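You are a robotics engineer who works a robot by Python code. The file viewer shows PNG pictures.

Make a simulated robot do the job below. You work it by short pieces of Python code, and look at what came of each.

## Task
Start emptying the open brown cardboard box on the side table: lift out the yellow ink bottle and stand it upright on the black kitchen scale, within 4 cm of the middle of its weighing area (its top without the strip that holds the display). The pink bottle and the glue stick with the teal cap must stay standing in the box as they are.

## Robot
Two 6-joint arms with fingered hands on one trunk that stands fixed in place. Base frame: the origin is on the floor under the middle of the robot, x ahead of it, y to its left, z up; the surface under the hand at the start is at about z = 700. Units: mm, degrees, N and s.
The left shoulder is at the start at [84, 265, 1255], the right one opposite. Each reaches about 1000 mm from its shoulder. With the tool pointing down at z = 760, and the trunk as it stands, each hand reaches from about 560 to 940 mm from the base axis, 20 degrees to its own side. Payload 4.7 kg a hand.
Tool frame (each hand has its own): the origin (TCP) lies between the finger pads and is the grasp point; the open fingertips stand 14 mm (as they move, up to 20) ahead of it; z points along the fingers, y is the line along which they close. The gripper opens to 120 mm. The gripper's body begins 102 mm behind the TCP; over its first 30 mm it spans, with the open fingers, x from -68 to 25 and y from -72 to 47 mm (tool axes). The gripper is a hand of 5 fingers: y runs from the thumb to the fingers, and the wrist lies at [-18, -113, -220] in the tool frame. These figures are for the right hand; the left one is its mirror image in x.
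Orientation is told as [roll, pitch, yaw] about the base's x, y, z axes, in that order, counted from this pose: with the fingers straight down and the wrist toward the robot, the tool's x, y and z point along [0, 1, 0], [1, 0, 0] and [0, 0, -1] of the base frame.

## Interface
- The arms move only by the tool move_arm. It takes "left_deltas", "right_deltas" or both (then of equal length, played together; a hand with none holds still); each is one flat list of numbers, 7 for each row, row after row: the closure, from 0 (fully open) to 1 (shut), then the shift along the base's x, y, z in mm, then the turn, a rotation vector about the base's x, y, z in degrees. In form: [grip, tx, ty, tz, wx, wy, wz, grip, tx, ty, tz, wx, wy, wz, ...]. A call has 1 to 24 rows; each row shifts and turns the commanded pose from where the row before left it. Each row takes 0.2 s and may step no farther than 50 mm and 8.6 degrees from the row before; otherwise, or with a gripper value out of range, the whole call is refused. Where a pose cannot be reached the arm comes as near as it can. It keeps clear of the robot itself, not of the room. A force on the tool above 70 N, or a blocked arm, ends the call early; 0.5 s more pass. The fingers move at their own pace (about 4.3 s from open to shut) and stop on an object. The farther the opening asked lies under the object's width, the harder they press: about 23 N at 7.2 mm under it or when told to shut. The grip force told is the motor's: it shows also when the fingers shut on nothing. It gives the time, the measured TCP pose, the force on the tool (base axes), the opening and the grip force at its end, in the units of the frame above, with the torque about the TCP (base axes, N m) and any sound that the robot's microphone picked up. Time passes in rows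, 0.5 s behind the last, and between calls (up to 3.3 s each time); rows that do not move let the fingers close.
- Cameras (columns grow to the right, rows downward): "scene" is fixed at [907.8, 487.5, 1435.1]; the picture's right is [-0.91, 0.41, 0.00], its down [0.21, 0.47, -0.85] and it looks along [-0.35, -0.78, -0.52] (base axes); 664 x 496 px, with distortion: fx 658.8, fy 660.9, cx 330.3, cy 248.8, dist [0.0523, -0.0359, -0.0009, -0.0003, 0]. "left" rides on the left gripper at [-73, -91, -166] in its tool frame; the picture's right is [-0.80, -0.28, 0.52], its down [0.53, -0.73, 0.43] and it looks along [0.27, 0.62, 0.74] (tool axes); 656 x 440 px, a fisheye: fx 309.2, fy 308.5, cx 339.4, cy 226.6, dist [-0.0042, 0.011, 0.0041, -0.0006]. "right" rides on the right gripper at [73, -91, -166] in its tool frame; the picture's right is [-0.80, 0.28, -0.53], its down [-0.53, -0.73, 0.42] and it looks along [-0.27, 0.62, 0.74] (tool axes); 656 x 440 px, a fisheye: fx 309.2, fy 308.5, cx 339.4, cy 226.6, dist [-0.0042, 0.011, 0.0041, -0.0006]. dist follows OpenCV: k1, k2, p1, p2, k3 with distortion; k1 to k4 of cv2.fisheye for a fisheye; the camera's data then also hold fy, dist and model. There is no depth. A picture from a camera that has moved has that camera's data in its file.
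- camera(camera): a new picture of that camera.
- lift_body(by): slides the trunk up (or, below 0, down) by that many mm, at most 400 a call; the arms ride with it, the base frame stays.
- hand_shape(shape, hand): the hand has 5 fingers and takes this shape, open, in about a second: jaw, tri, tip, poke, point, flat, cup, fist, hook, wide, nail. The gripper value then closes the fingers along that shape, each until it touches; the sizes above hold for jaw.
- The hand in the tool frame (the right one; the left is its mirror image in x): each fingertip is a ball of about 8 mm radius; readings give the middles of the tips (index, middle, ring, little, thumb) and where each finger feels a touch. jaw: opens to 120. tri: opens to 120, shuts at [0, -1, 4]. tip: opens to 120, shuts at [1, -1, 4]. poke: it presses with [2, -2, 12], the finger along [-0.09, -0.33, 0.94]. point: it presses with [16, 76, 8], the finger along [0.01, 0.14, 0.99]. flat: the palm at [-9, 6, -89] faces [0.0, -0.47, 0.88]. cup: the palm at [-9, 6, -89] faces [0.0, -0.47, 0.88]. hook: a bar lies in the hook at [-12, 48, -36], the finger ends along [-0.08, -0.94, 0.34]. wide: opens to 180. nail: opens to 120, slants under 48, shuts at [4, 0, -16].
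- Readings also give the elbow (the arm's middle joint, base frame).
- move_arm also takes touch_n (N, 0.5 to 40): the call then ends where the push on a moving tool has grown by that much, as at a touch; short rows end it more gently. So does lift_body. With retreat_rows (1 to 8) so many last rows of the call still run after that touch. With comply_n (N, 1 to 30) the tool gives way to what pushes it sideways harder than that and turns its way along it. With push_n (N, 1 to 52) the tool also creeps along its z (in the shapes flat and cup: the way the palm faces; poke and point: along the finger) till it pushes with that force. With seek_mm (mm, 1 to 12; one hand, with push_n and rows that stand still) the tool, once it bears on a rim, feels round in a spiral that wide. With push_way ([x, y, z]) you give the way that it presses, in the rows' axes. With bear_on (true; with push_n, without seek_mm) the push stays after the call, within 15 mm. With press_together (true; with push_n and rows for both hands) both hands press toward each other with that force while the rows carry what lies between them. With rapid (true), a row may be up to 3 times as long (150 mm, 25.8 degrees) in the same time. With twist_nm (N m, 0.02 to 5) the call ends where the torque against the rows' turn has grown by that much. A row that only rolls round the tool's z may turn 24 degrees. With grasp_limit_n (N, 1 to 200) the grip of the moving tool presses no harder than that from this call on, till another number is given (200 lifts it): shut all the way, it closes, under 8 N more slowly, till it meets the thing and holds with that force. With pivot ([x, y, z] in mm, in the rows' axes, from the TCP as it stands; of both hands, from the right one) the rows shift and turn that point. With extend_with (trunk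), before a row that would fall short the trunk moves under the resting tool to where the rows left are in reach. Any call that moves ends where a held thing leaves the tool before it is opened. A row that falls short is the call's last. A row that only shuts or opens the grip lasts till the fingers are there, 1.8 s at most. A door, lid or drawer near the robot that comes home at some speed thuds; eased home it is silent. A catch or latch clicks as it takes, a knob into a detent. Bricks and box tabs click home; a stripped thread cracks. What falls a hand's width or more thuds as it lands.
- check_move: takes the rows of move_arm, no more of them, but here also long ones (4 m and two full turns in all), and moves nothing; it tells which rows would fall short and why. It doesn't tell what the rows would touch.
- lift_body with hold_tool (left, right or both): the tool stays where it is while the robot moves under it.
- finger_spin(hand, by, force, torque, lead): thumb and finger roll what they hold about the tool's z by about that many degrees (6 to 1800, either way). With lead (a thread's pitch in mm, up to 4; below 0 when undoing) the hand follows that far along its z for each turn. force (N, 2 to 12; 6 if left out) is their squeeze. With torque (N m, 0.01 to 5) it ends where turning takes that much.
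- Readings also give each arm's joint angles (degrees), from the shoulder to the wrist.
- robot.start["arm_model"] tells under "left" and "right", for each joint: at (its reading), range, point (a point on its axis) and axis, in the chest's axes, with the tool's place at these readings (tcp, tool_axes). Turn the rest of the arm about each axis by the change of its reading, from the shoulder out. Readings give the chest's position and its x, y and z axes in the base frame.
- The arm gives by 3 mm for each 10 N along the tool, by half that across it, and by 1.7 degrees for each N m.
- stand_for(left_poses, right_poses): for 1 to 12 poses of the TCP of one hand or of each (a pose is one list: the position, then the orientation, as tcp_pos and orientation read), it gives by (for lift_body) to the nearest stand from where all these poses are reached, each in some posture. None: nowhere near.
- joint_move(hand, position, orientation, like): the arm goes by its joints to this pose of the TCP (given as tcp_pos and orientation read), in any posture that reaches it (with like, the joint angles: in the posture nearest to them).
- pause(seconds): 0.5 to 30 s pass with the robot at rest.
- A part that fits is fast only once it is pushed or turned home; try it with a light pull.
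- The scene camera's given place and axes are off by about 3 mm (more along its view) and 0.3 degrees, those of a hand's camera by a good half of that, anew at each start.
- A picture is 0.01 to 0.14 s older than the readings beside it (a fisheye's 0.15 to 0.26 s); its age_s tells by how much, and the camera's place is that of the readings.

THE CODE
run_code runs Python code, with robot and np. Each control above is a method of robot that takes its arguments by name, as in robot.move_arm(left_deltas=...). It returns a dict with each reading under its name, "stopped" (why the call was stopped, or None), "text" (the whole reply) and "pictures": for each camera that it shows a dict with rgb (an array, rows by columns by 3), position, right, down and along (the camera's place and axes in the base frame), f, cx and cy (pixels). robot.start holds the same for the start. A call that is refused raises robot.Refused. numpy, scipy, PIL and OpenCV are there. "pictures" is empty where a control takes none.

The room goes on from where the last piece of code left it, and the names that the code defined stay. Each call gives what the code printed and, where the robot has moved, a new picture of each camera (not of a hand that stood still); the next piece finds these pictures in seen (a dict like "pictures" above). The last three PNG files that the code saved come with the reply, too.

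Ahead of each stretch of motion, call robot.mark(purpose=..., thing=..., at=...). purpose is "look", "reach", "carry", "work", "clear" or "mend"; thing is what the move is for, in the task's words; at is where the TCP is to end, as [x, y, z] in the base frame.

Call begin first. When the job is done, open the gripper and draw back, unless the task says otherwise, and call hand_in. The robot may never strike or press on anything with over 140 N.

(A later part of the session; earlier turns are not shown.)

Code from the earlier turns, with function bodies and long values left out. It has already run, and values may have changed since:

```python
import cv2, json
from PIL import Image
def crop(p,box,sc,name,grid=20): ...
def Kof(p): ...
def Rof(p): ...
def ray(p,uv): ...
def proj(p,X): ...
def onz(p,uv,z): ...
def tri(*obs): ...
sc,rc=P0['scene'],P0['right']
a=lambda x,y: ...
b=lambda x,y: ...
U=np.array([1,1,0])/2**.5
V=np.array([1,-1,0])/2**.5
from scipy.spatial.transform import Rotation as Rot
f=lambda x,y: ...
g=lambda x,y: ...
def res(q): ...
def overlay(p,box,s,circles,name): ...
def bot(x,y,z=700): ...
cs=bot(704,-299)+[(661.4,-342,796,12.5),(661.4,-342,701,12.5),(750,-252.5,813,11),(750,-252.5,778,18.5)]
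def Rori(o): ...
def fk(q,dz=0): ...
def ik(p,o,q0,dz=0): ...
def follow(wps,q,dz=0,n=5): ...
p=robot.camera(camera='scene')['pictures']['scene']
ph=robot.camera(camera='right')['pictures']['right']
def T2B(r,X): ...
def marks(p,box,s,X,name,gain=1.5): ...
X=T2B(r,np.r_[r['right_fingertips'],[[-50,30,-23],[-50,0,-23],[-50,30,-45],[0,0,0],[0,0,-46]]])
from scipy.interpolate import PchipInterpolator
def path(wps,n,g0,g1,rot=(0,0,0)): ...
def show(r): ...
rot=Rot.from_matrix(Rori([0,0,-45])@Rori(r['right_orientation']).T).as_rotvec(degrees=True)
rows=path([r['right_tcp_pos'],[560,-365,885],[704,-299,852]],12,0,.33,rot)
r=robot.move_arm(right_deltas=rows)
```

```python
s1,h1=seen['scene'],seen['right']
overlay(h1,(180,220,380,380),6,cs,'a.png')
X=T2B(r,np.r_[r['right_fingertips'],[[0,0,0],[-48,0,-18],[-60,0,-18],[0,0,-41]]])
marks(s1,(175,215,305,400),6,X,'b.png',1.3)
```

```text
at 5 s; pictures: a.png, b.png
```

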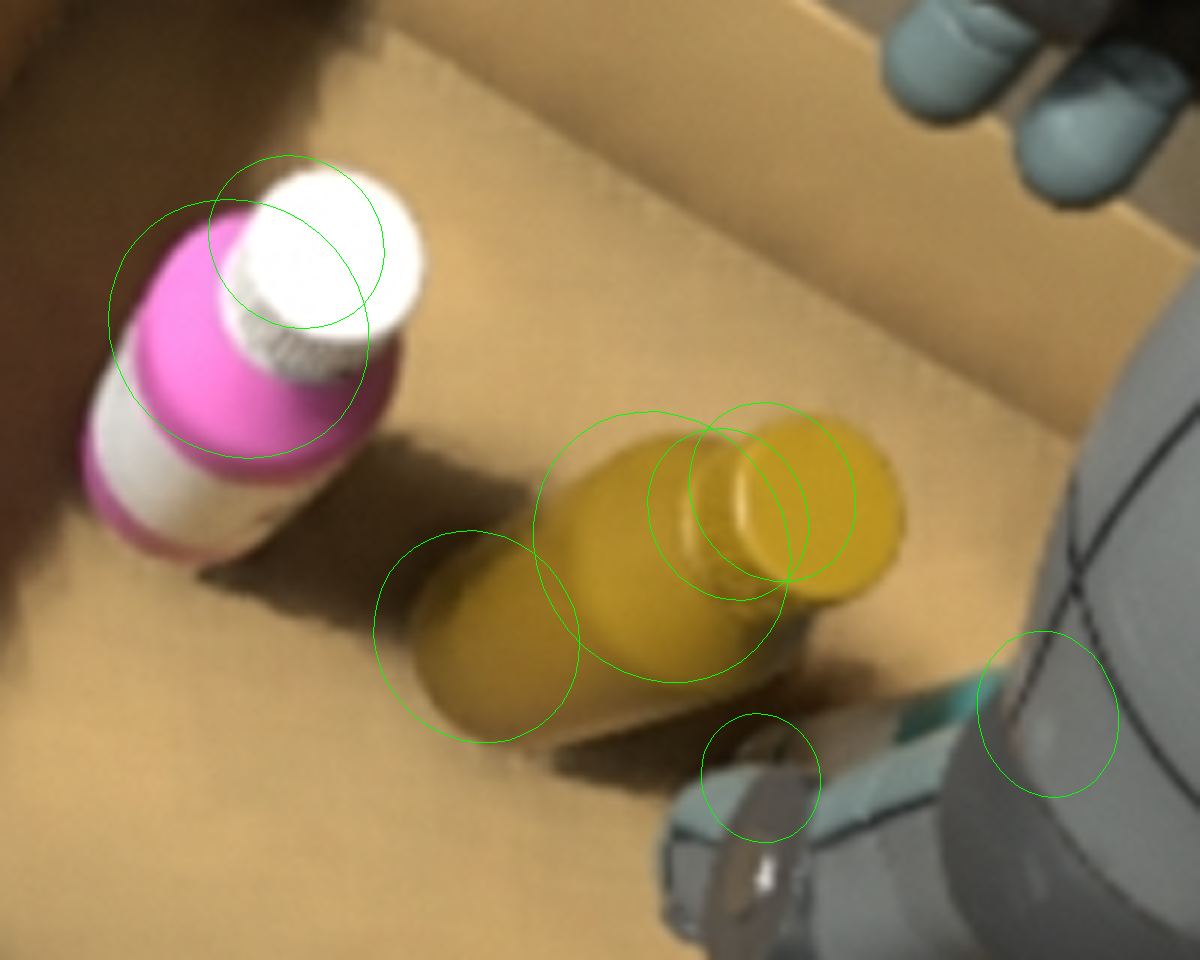

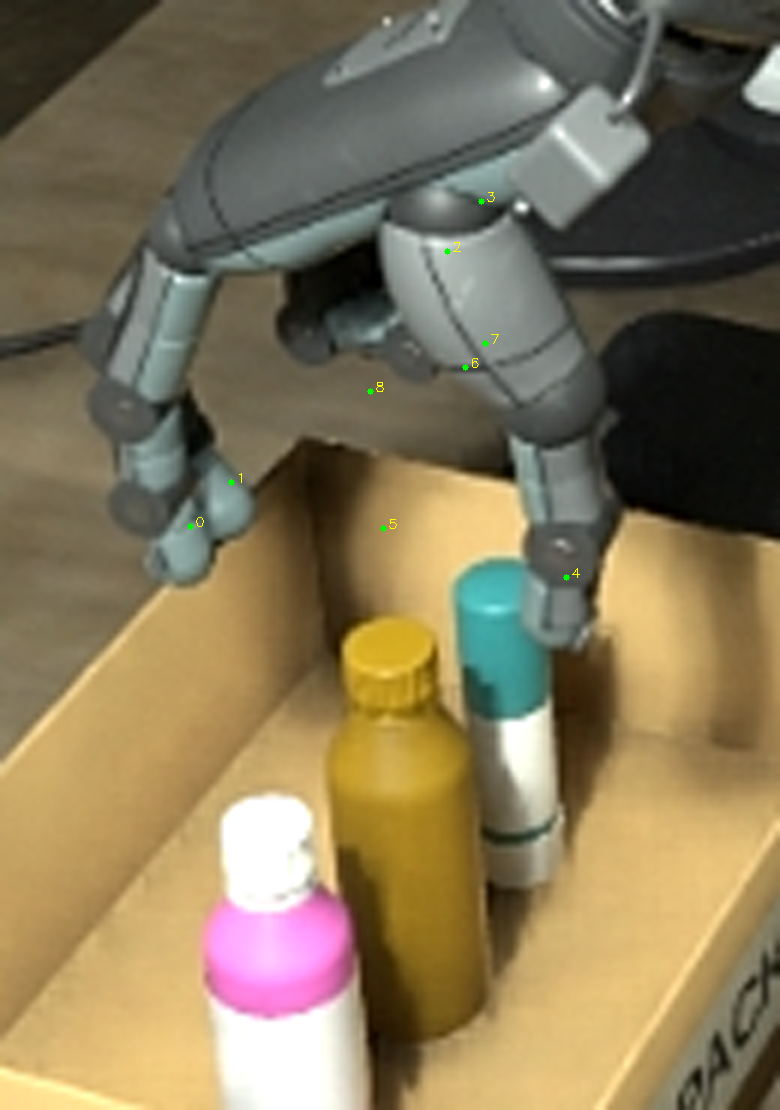

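```python
h1=robot.camera(camera='right')['pictures']['right']
c=lambda x,y:(180+x/6-.5,220+y/6-.5); d=lambda x,y:(175+x/6-.5,215+y/6-.5)
print('tips proj',(proj(h1,X[:2])-[180,220]+.5)*6)
off=np.mean([proj(s1,X[0])[0]-d(183,555),proj(s1,X[1])[0]-d(226,510),proj(s1,X[4])[0]-d(556,613)],axis=0);print(off)
for n,u1,u0,us in(('y',(821,510),(448,204),(390,648)),('p',(338,253),(400,123),(267,825))):
    print(n,tri((h1,c(*u1)),(rc,b(*u0))),tri((h1,c(*u1)),(s1,np.array(d(*us))+off)),tri((h1,c(*u1)),(s1,d(*us))))
for z in(818,821,824,827):print(onz(h1,c(821,510),z))
Y=onz(h1,c(821,510),823.5)
overlay(h1,(180,200,380,380),6,bot(Y[0],Y[1],703.5)+[(*X[0],8),(*X[1],8),(*X[4],8)],'a.png')
```

```text
tips proj [[ 959.97253561   63.74245528]
 [1087.96898204  149.11890925]]
[ 1.30463227 -5.11226665]
y (array([ 699.2, -300.7,  824. ]), [np.float64(1.1), np.float64(1.1)]) (array([ 700.2, -301.8,  824.8]), [np.float64(0.6), np.float64(0.6)]) (array([ 700.7, -311.2,  808.8]), [np.float64(0.2), np.float64(0.2)])
p (array([ 745.9, -254.8,  816.3]), [np.float64(1.2), np.float64(1.2)]) (array([ 746.4, -255.5,  818.3]), [np.float64(0.4), np.float64(0.4)]) (array([ 748.9, -258.9,  807.3]), [np.float64(0.2), np.float64(0.2)])
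[ 700.04171069 -305.5099308   818.        ]
[ 699.88085444 -303.70266179  821.        ]
[ 699.7199982  -301.89539279  824.        ]
[ 699.55914196 -300.08812379  827.        ]
at 5 s; pictures: a.png
```

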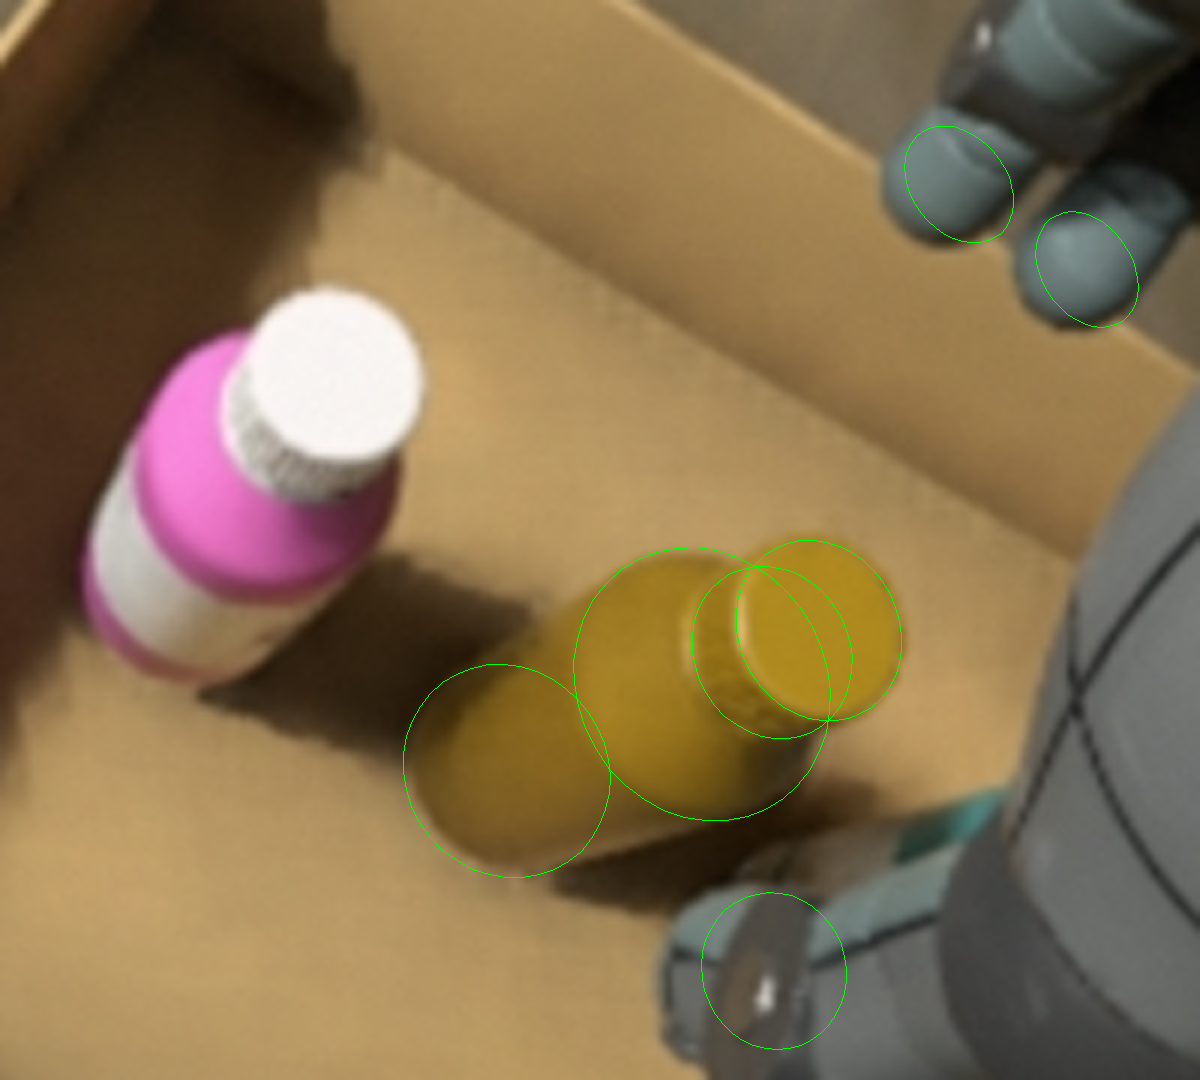

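```python
G=np.array([699.6,-302,780.])
robot.mark(purpose='reach',thing='yellow ink bottle',at=list(G))
r=robot.move_arm(right_deltas=path([r['right_tcp_pos'],[G[0],G[1],825],G],6,.33,.46));show(r)
if r['stopped'] is None and np.linalg.norm((np.array(r['right_tcp_pos'])-G)[:2])<2.5 and np.linalg.norm(r['right_wrist_force'])<2:
    r=robot.move_arm(right_deltas=[1,0,0,0,0,0,0],grasp_limit_n=14);show(r)
```

```text
max step 16.4
time: 6.6
right_tcp_pos: [699.9, -301.4, 777.7]
right_orientation: [-0.3, 0.1, -45.0]
right_wrist_force: [0.7, -0.5, -0.9]
right_wrist_torque: [-0.02, 0.0, 0.0]
right_width: 64.9
right_finger_force: 0.1
right_shape: tri
right_fingertips: [[9.8, 42.6, 4.9], [-10.0, 41.1, 4.9], [-29.0, -8.2, -66.0], [-43.3, -10.9, -73.9], [0.1, -40.3, 4.5]]
right_joint angles: [27.4, 3.9, 0.0, 90.6, -23.2, -92.2, 46.1]
right_elbow: [299.0, -275.1, 884.1]
right joints allow a turn about the tool's z of: [50.0, -180.0]
trunk travel left (down, up): [-727.0, 213.0]
chest position: [6.3, 0.7, 1249.6]
chest axes: [[1.0, 0.0, -0.0046], [0.0, 1.0, -0.0002], [0.0046, 0.0002, 1.0]] 
stopped None
time: 8.8
right_tcp_pos: [699.8, -301.3, 777.8]
right_orientation: [-0.3, 0.1, -45.0]
right_wrist_force: [-0.2, 0.2, 0.2]
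right_mean force: [-0.04, -0.16, 0.23]
right_wrist_torque: [0.05, -0.01, -0.04]
right_width: 27.8
right_finger_force: 14.3
right_shape: tri
right_fingertips: [[11.3, 20.0, 5.3], [-10.5, 21.5, 4.5], [-28.6, -8.1, -73.1], [-42.9, -8.0, -80.5], [-0.4, -26.3, 2.9]]
right_touch: [[7.9, 15.4, 5.1], [-8.4, 15.6, 5.0], -, -, [-0.6, -20.4, 3.5]]
right_joint angles: [27.4, 3.8, 0.0, 90.6, -23.2, -92.2, 46.1]
right_elbow: [299.0, -275.1, 884.1]
right joints allow a turn about the tool's z of: [50.0, -180.0]
trunk travel left (down, up): [-727.0, 213.0]
chest position: [6.3, 0.7, 1249.6]
chest axes: [[1.0, 0.0, -0.0046], [0.0, 1.0, -0.0002], [0.0046, 0.0002, 1.0]] 
stopped None
at 9 s; pictures: scene, right
```

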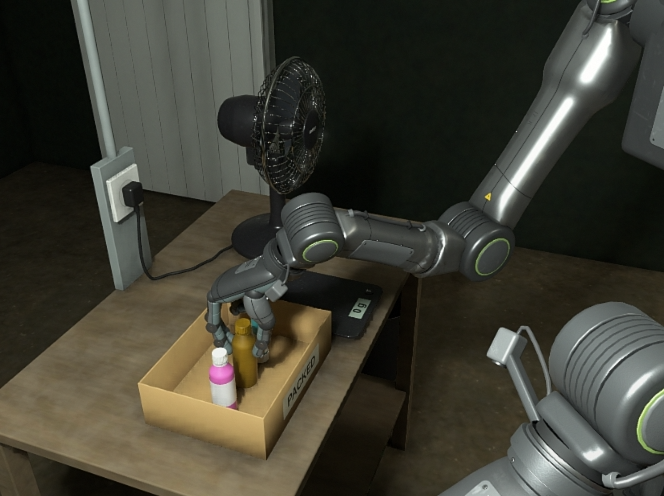

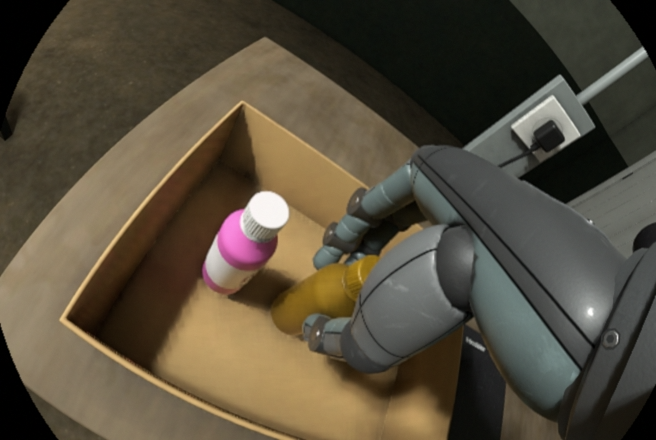

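```python
s2,h2=seen['scene'],seen['right'];rg=r
overlay(s2,(195,280,290,420),7,cs,'a.png');overlay(h2,(240,220,400,370),6,bot(Y[0],Y[1],703.5),'b.png')
```

```text
at 9 s; pictures: a.png, b.png
```

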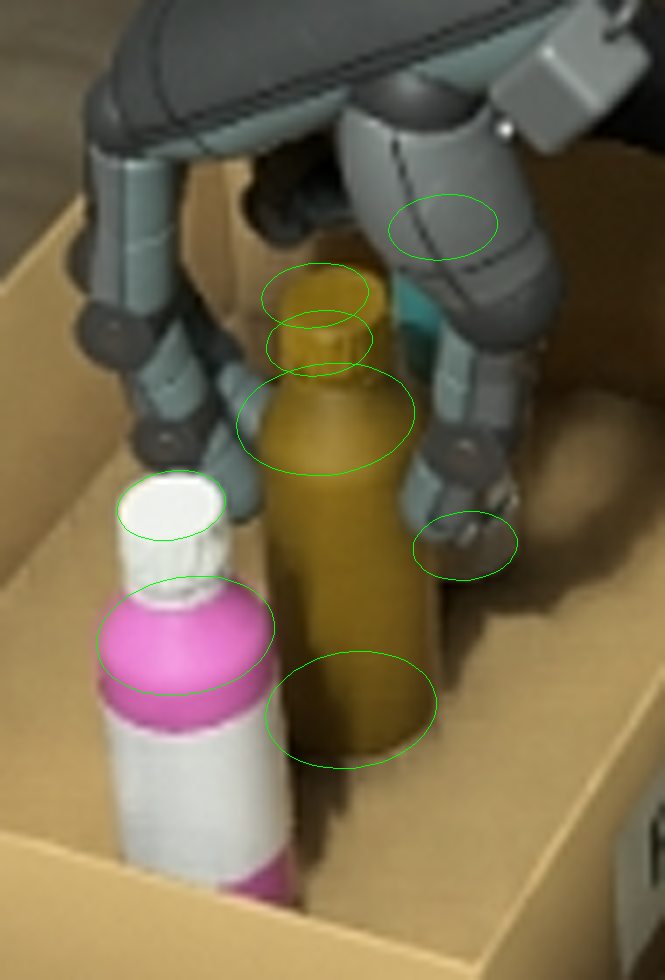

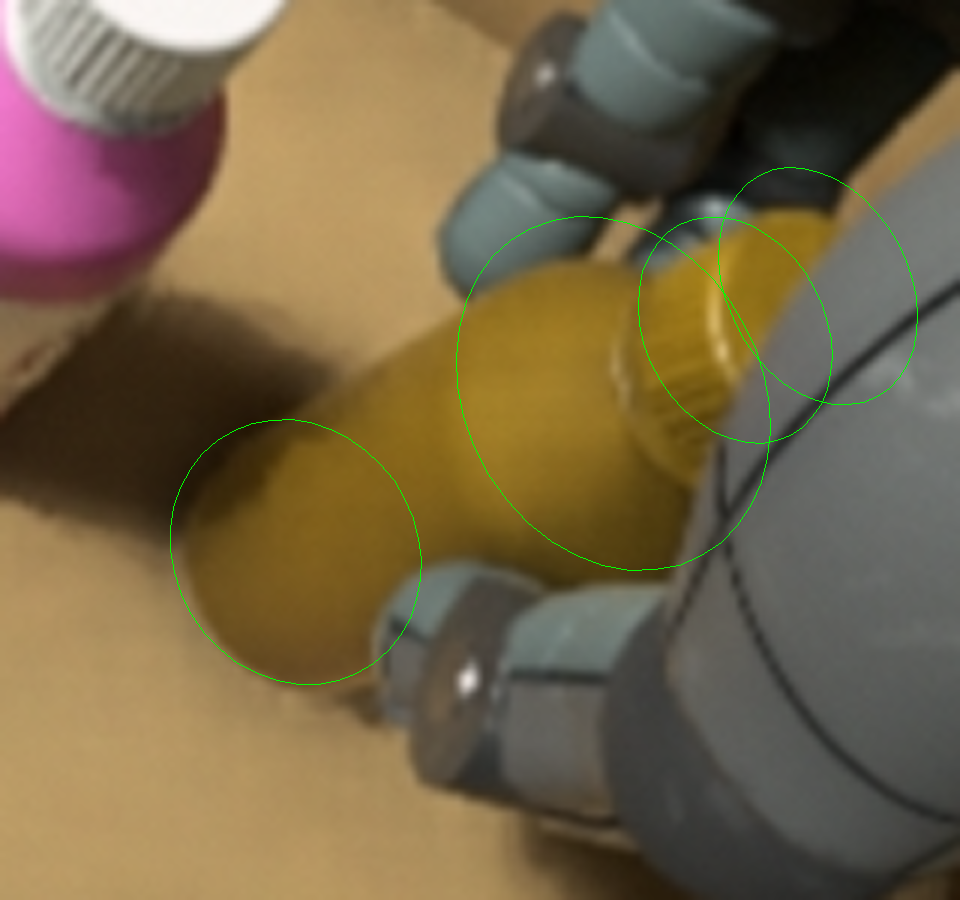

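```python
robot.mark(purpose='carry',thing='yellow ink bottle',at=[530,-463,790])
p0=np.array(r['right_tcp_pos'])
r=robot.move_arm(right_deltas=path([p0,p0+[0,0,55],p0+[0,0,112]],7,1,1));show(r)
```

```text
max step 21.8
time: 10.7
right_tcp_pos: [700.3, -299.6, 892.2]
right_orientation: [-0.2, 0.0, -45.0]
right_wrist_force: [-0.6, -0.2, -0.5]
right_wrist_torque: [-0.03, 0.02, -0.03]
right_width: 29.1
right_finger_force: 13.8
right_shape: tri
right_fingertips: [[11.0, 18.4, 4.2], [-10.5, 22.4, 3.6], [-29.8, -5.3, -77.7], [-44.0, -6.6, -82.6], [2.2, -26.0, 3.5]]
right_touch: [[6.6, 14.1, 3.8], [-8.9, 15.6, 4.6], -, -, [-0.2, -18.9, 3.1]]
right_joint angles: [34.4, 6.7, 0.0, 100.3, -21.4, -108.1, 41.4]
right_elbow: [348.3, -287.7, 916.1]
right joints allow a turn about the tool's z of: [20.0, -150.0]
trunk travel left (down, up): [-727.0, 213.0]
chest position: [6.5, 0.7, 1249.6]
chest axes: [[1.0, 0.0, -0.0047], [0.0, 1.0, -0.0002], [0.0047, 0.0002, 1.0]] 
stopped None
at 11 s; pictures: scene, right
```

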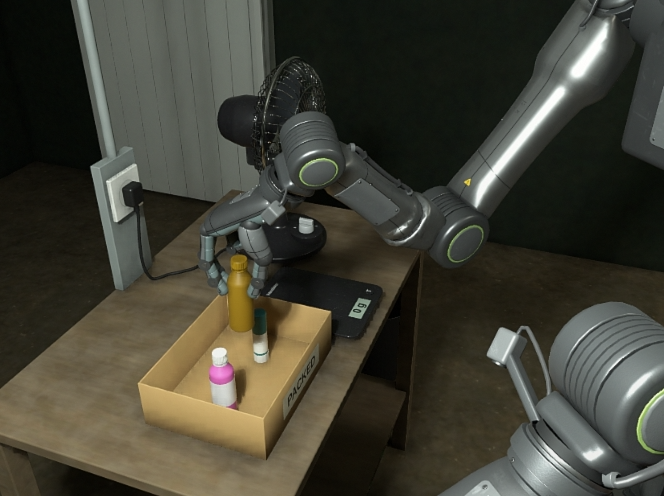

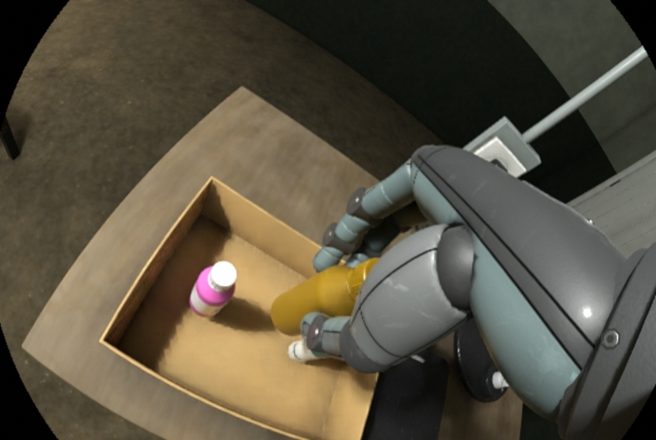

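```python
s3,h3=seen['scene'],seen['right'];r3=r
D=np.array(r['right_tcp_pos'])-rg['right_tcp_pos']
def tb(base,du,dv):
    return [(*(np.array(base)+[0,0,h]+(U*du+V*dv)*h/120),rr) for h,rr in((120,11.5),(107,11.5),(86,19.2),(2,19.2))]
overlay(s3,(195,230,290,370),7,tb(np.array([704,-299,700])+D,0,-4.5)+cs[4:],'a.png');overlay(h3,(240,220,400,370),6,tb(np.array([Y[0],Y[1],703.5])+D,0,-4.5),'b.png')
```

```text
at 11 s; pictures: a.png, b.png
```

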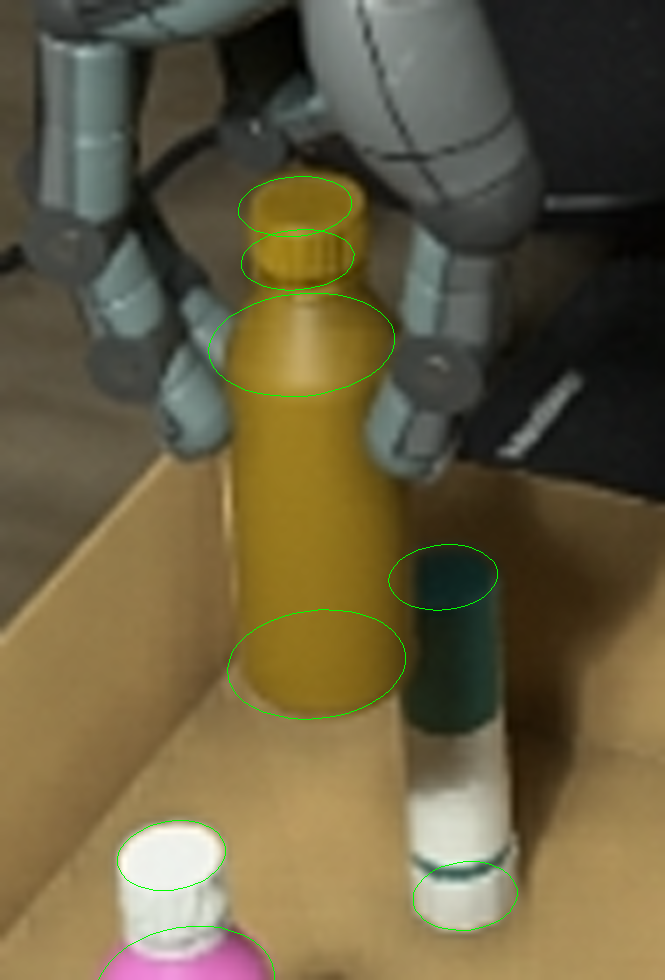

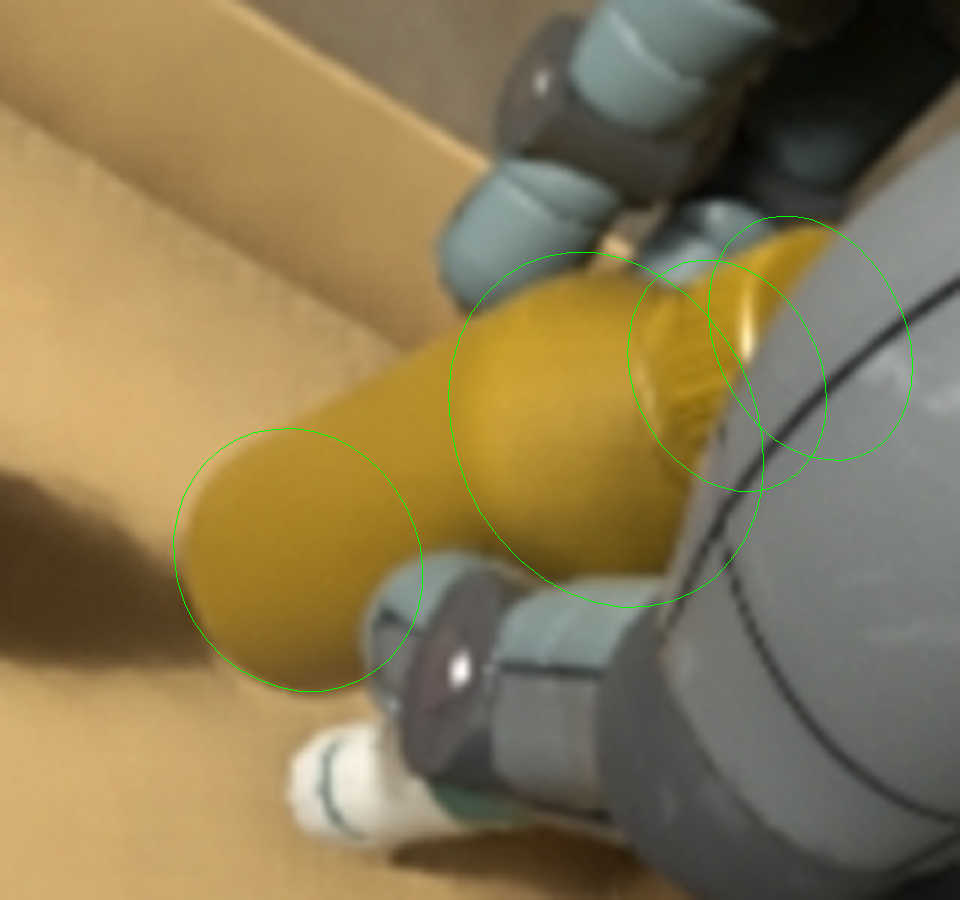

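```python
ax=-2.5*U-5.5*V+np.array([0,0,120.]);ax/=np.linalg.norm(ax);rv=np.degrees(np.cross(ax,[0,0,1]));print(rv)
n=12
rows=np.array(path([r['right_tcp_pos'],[655,-362,890],[590,-422,878],[540,-455,848],[527,-463,803]],n,1,1)).reshape(n,7)
w=np.array([0,0,0,0,0,0,.5,1,1,1,1,.5]);rows[:,4:]=np.outer(w/w.sum(),rv)
rows=[float(v) for v in rows.ravel()]
t=robot.check_move(right_deltas=rows)['text'];print(t)
if t.startswith('every row'):
    robot.mark(purpose='carry',thing='yellow ink bottle',at=[527,-463,789])
    r=robot.move_arm(right_deltas=rows);show(r)
```

```text
[ 1.01157464  2.69753236 -0.        ]
max step 32.8
every row is in reach
right fingertips at the last pose, as now bent (base frame): [[546.0, -469.0, 797.0], [533.0, -487.0, 797.0], [504.0, -482.0, 881.0], [493.0, -491.0, 886.0], [508.0, -444.0, 800.0]]
time: 14.1
right_tcp_pos: [524.9, -463.2, 803.2]
right_orientation: [-1.4, 2.6, -45.3]
right_wrist_force: [-0.1, 1.0, 0.3]
right_wrist_torque: [0.04, 0.02, 0.02]
right_width: 29.2
right_finger_force: 13.8
right_shape: tri
right_fingertips: [[10.1, 18.9, 3.8], [-10.5, 22.4, 3.6], [-29.8, -5.3, -77.7], [-44.0, -6.6, -82.6], [-0.1, -25.0, 3.0]]
right_touch: [[4.7, 15.1, 3.6], [-10.4, 16.4, 4.4], -, -, [-0.5, -19.5, 2.8]]
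right_joint angles: [7.0, 28.7, 0.0, 118.8, 2.3, -102.9, 50.2]
right_elbow: [156.8, -469.7, 882.6]
right joints allow a turn about the tool's z of: [20.0, -150.0]
trunk travel left (down, up): [-727.0, 213.0]
chest position: [4.9, -1.0, 1250.0]
chest axes: [[1.0, 0.0, -0.0038], [0.0, 1.0, 0.0007], [0.0038, -0.0007, 1.0]] 
stopped None
at 14 s; pictures: scene, right
```

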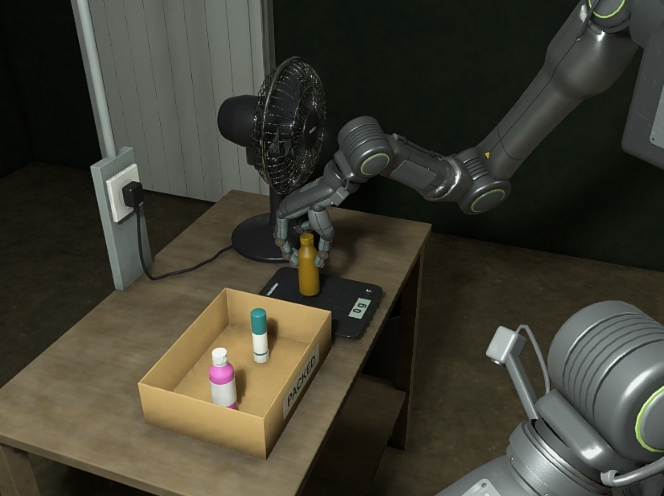

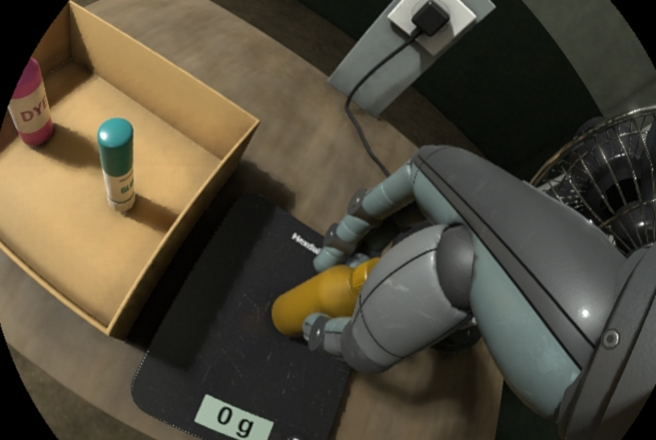

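```python
s4,h4=seen['scene'],seen['right']
print('disp',tri((h4,(205.5,394.5)),(rc,b(234,833))),tri((h4,(273,421.5)),(rc,b(286,1005))))
for uv in[(205.5,394.5),(273,421.5),(185,297),(145,361),(285,212),(345,400)]:
    X=onz(h4,uv,715);print(uv,round(X@U,1),round(X@V,1))
Bt=Rori(r3['right_orientation']).T@(np.array([Y[0],Y[1],703.5])+D-r3['right_tcp_pos']);B=T2B(r,Bt)[0];print(B,B@U,B@V)
overlay(s4,(265,205,355,320),8,tb(B+[4.3,3.2,-3.5],0,0),'a.png');overlay(h4,(240,220,400,370),6,tb(B,0,0),'b.png')
```

```text
disp (array([ 480.4, -372.1,  719.3]), [np.float64(0.3), np.float64(0.3)]) (array([ 438.2, -415.5,  717.6]), [np.float64(0.2), np.float64(0.2)])
(205.5, 394.5) 76.0 602.4
(273, 421.5) 15.1 603.4
(185, 297) 125.2 665.1
(145, 361) 129.2 603.3
(285, 212) 84.7 788.7
(345, 400) -45.3 645.2
[ 521.36596508 -462.79552161  728.97976204] 41.41555775888966 695.9072610235942
at 14 s; pictures: a.png, b.png
```

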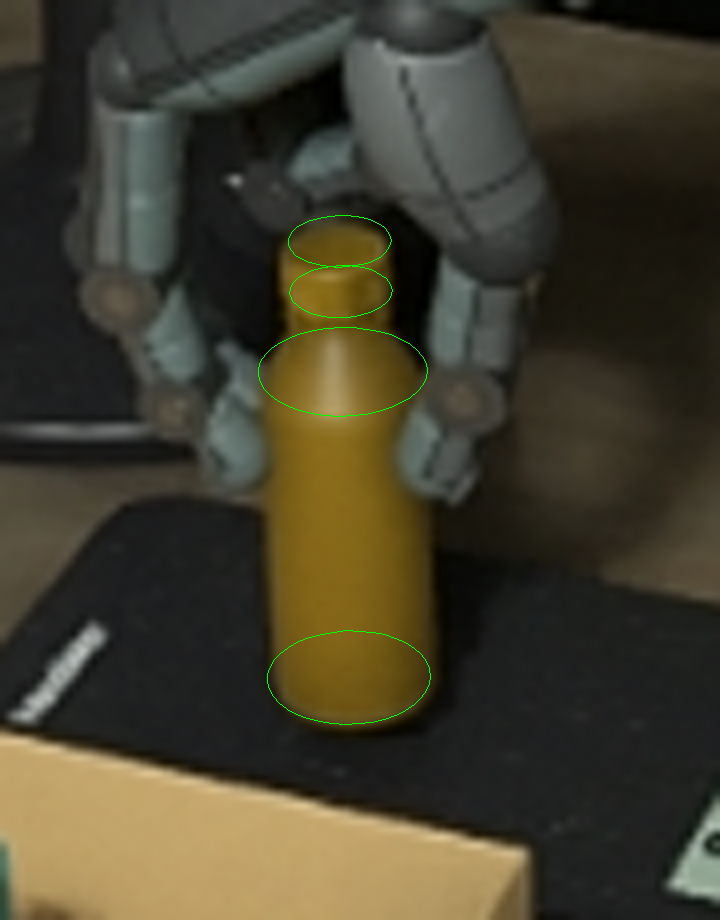

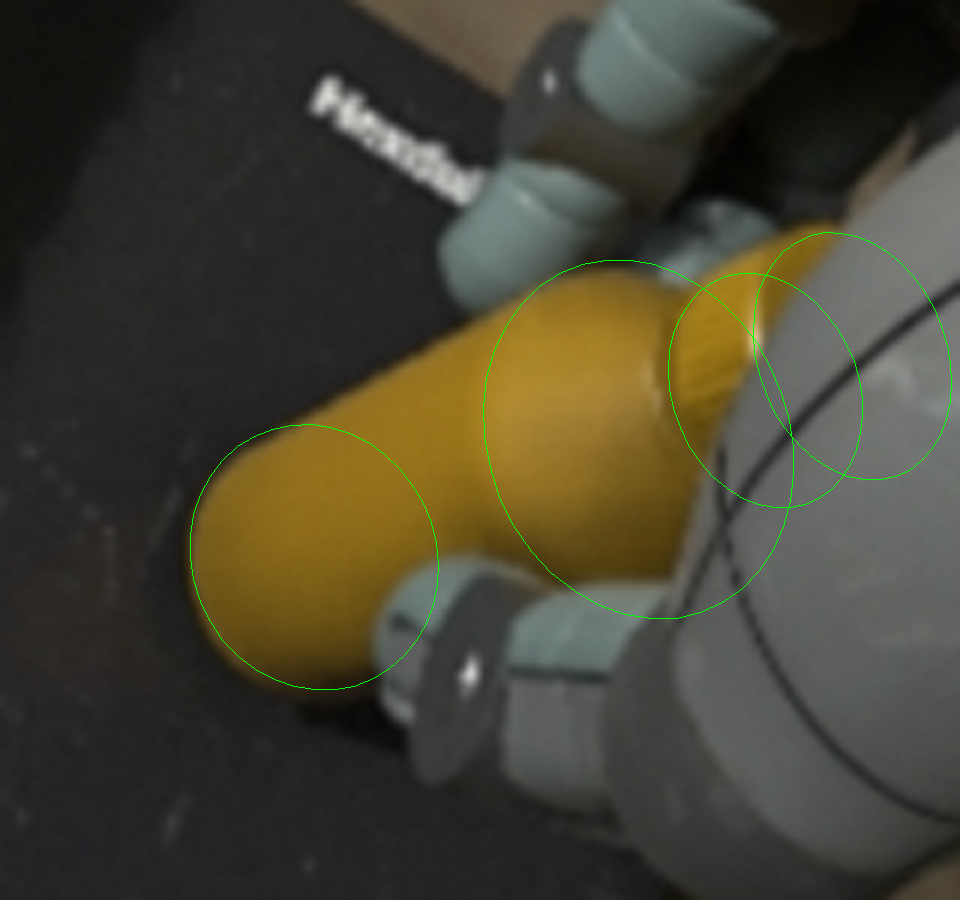

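```python
r=robot.move_arm(right_deltas=[1,1.5,0,-4,0,0,0]*2+[1,0,0,-2,0,0,0]*6,touch_n=2.5);show(r)
```

```text
time: 15.7
right_tcp_pos: [528.1, -463.3, 792.7]
right_orientation: [-1.4, 2.6, -45.3]
right_wrist_force: [-0.4, 0.3, 0.6]
right_wrist_torque: [0.01, 0.02, 0.03]
right_width: 29.7
right_finger_force: 13.3
right_shape: tri
right_fingertips: [[10.1, 18.9, 3.8], [-10.5, 22.4, 3.6], [-29.8, -5.3, -77.7], [-44.0, -6.6, -82.6], [0.0, -25.5, 3.0]]
right_touch: [[5.3, 14.9, 3.8], [-9.8, 16.4, 3.7], -, -, [-0.9, -18.8, 3.4]]
right_joint angles: [6.8, 28.0, 0.0, 117.3, 1.6, -101.2, 49.8]
right_elbow: [153.6, -466.3, 881.4]
right joints allow a turn about the tool's z of: [20.0, -150.0]
trunk travel left (down, up): [-727.0, 213.0]
chest position: [4.8, -0.9, 1250.0]
chest axes: [[1.0, 0.0, -0.0037], [0.0, 1.0, 0.0006], [0.0037, -0.0006, 1.0]]
stopped in row 6 (right hand): the force on the tool changed by as much as was asked; the commanded pose now lies on the row's line, as far along as the tool got 
stopped stopped in row 6 (right hand): the force on the tool changed by as much as was asked; the commanded pose now lies on the row's line, as far along as the tool got
at 16 s; pictures: scene, right
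```

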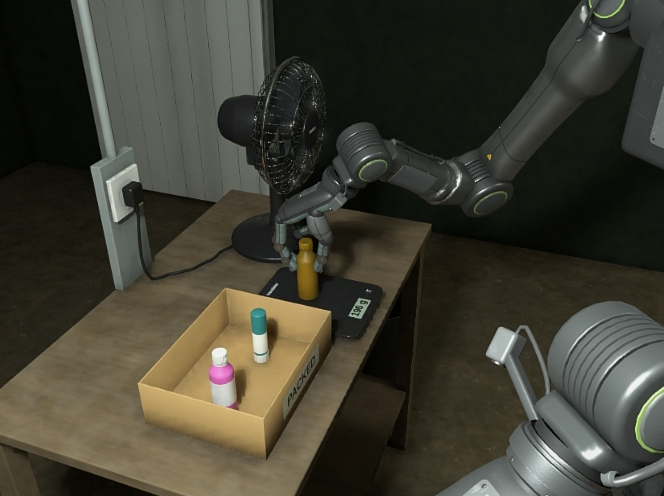

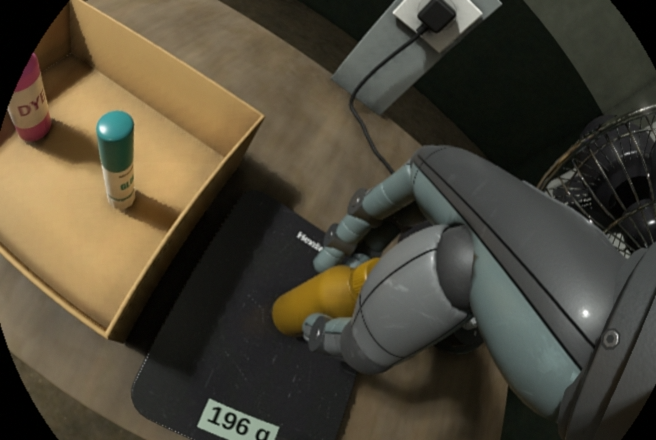

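```python
p0=np.array(r['right_tcp_pos']);E=np.array([565,-400,925.])
rot=Rot.from_matrix(Rot.from_rotvec(-8*U,degrees=True).as_matrix()@Rori([0,0,-45])@Rori(r['right_orientation']).T).as_rotvec(degrees=True)
n=9
rows=np.array(path([p0,p0+[0,0,40],p0+[0,0,78],E],n,.38,.38)).reshape(n,7)
w=np.array([0,0,.6,1,1.2,1.2,1,.7,.4]);rows[:,4:]=np.outer(w/w.sum(),rot);rows=[float(v) for v in rows.ravel()]
t=robot.check_move(right_deltas=rows)['text'];print(t)
if t.startswith('every row'):
    robot.mark(purpose='clear',thing='yellow ink bottle',at=list(E))
    r=robot.move_arm(right_deltas=[.38,0,0,0,0,0,0]);show(r)
    if r['right_width']>65 and 'right_touch' not in r:
        r=robot.move_arm(right_deltas=rows);show(r)
```

```text
max step 25.3
every row is in reach
right fingertips at the last pose, as now bent (base frame): [[586.0, -407.0, 923.0], [573.0, -424.0, 923.0], [533.0, -410.0, 1000.0], [521.0, -418.0, 1005.0], [547.0, -383.0, 917.0]]
time: 17.7
right_tcp_pos: [528.1, -463.4, 792.3]
right_orientation: [-1.4, 2.6, -45.3]
right_wrist_force: [-0.9, 0.3, 0.3]
right_mean force: [0.02, 0.02, 0.11]
right_wrist_torque: [0.06, 0.0, -0.02]
right_width: 72.8
right_finger_force: 0.0
right_shape: tri
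right_fingertips: [[10.1, 44.6, 3.7], [-10.0, 45.9, 4.7], [-29.5, -8.1, -66.3], [-43.5, -9.4, -74.5], [0.4, -47.5, 2.4]]
right_joint angles: [6.7, 28.0, 0.0, 117.3, 1.6, -101.1, 49.9]
right_elbow: [153.6, -466.3, 881.4]
right joints allow a turn about the tool's z of: [20.0, -150.0]
trunk travel left (down, up): [-727.0, 213.0]
chest position: [4.8, -1.0, 1250.0]
chest axes: [[1.0, 0.0, -0.0038], [0.0, 1.0, 0.0006], [0.0038, -0.0006, 1.0]] 
stopped None
time: 20.1
right_tcp_pos: [566.2, -402.6, 924.2]
right_orientation: [0.2, -8.4, -44.8]
right_wrist_force: [0.2, -0.5, 0.4]
right_wrist_torque: [0.0, -0.01, -0.01]
right_width: 72.8
right_finger_force: 0.0
right_shape: tri
right_fingertips: [[10.1, 44.6, 3.7], [-10.0, 45.9, 4.7], [-29.5, -8.1, -66.3], [-43.9, -9.4, -73.2], [0.4, -47.5, 2.4]]
right_joint angles: [19.0, 18.9, 0.0, 129.3, -15.6, -115.5, 38.9]
right_elbow: [244.6, -395.4, 880.5]
right joints allow a turn about the tool's z of: [0.0, -150.0]
trunk travel left (down, up): [-727.0, 213.0]
chest position: [5.1, -0.7, 1250.0]
chest axes: [[1.0, -0.0001, -0.004], [0.0001, 1.0, 0.0004], [0.004, -0.0004, 1.0]] 
stopped None
at 20 s; pictures: scene, right
```

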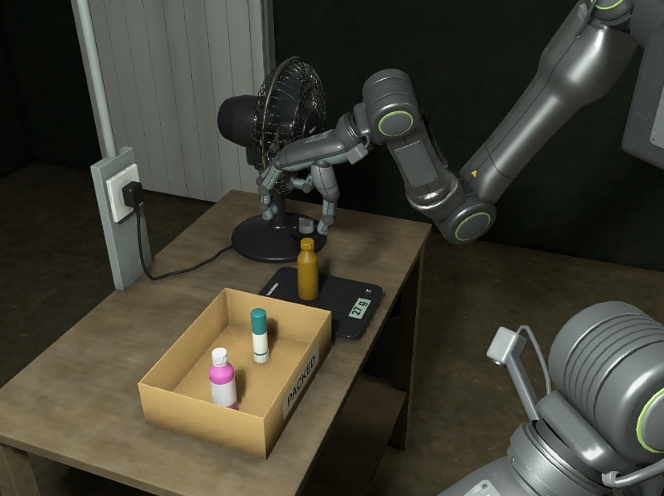

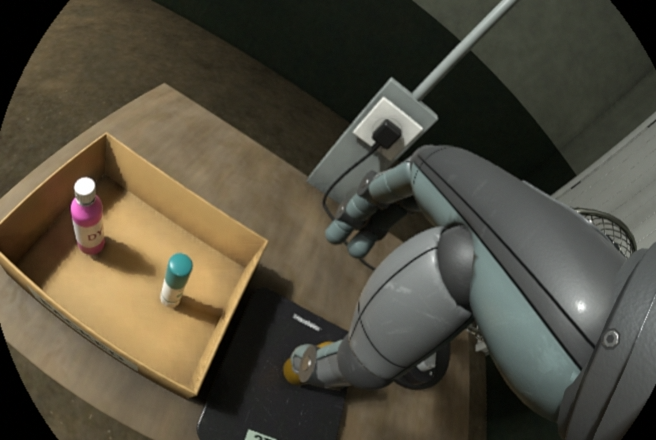

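```python
s5=robot.camera(camera='scene')['pictures']['scene']
overlay(s5,(190,215,395,425),5,cs[4:]+[(529.3,-460.7,712.5,40)]+tb([529.3,-460.7,712.5],0,0),'a.png')
X=onz(s5,(306.5,241),833);print(X,np.linalg.norm(X[:2]-[529.3,-460.7]))
Image.fromarray(np.clip(3*np.abs(s5['rgb'].astype(int)-sc['rgb']),0,255).astype(np.uint8)).save('b.png')
```

```text
[ 527.08395135 -459.01263985  833.        ] 2.7853286831984425
at 20 s; pictures: a.png, b.png
```

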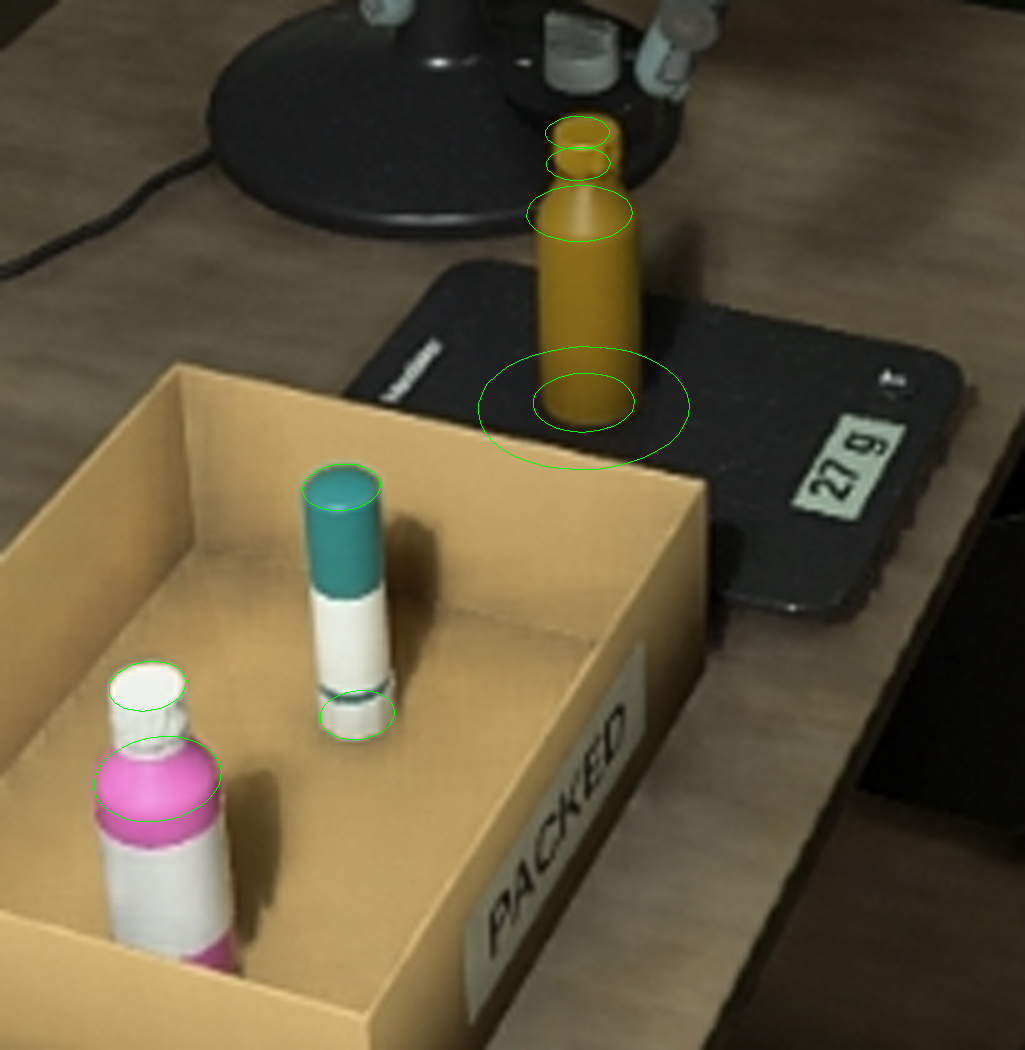

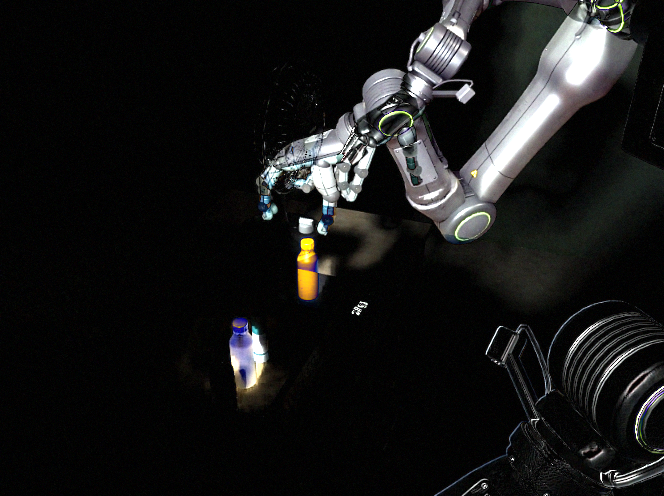

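Request:
hand_in()

```text
Handed in.
```

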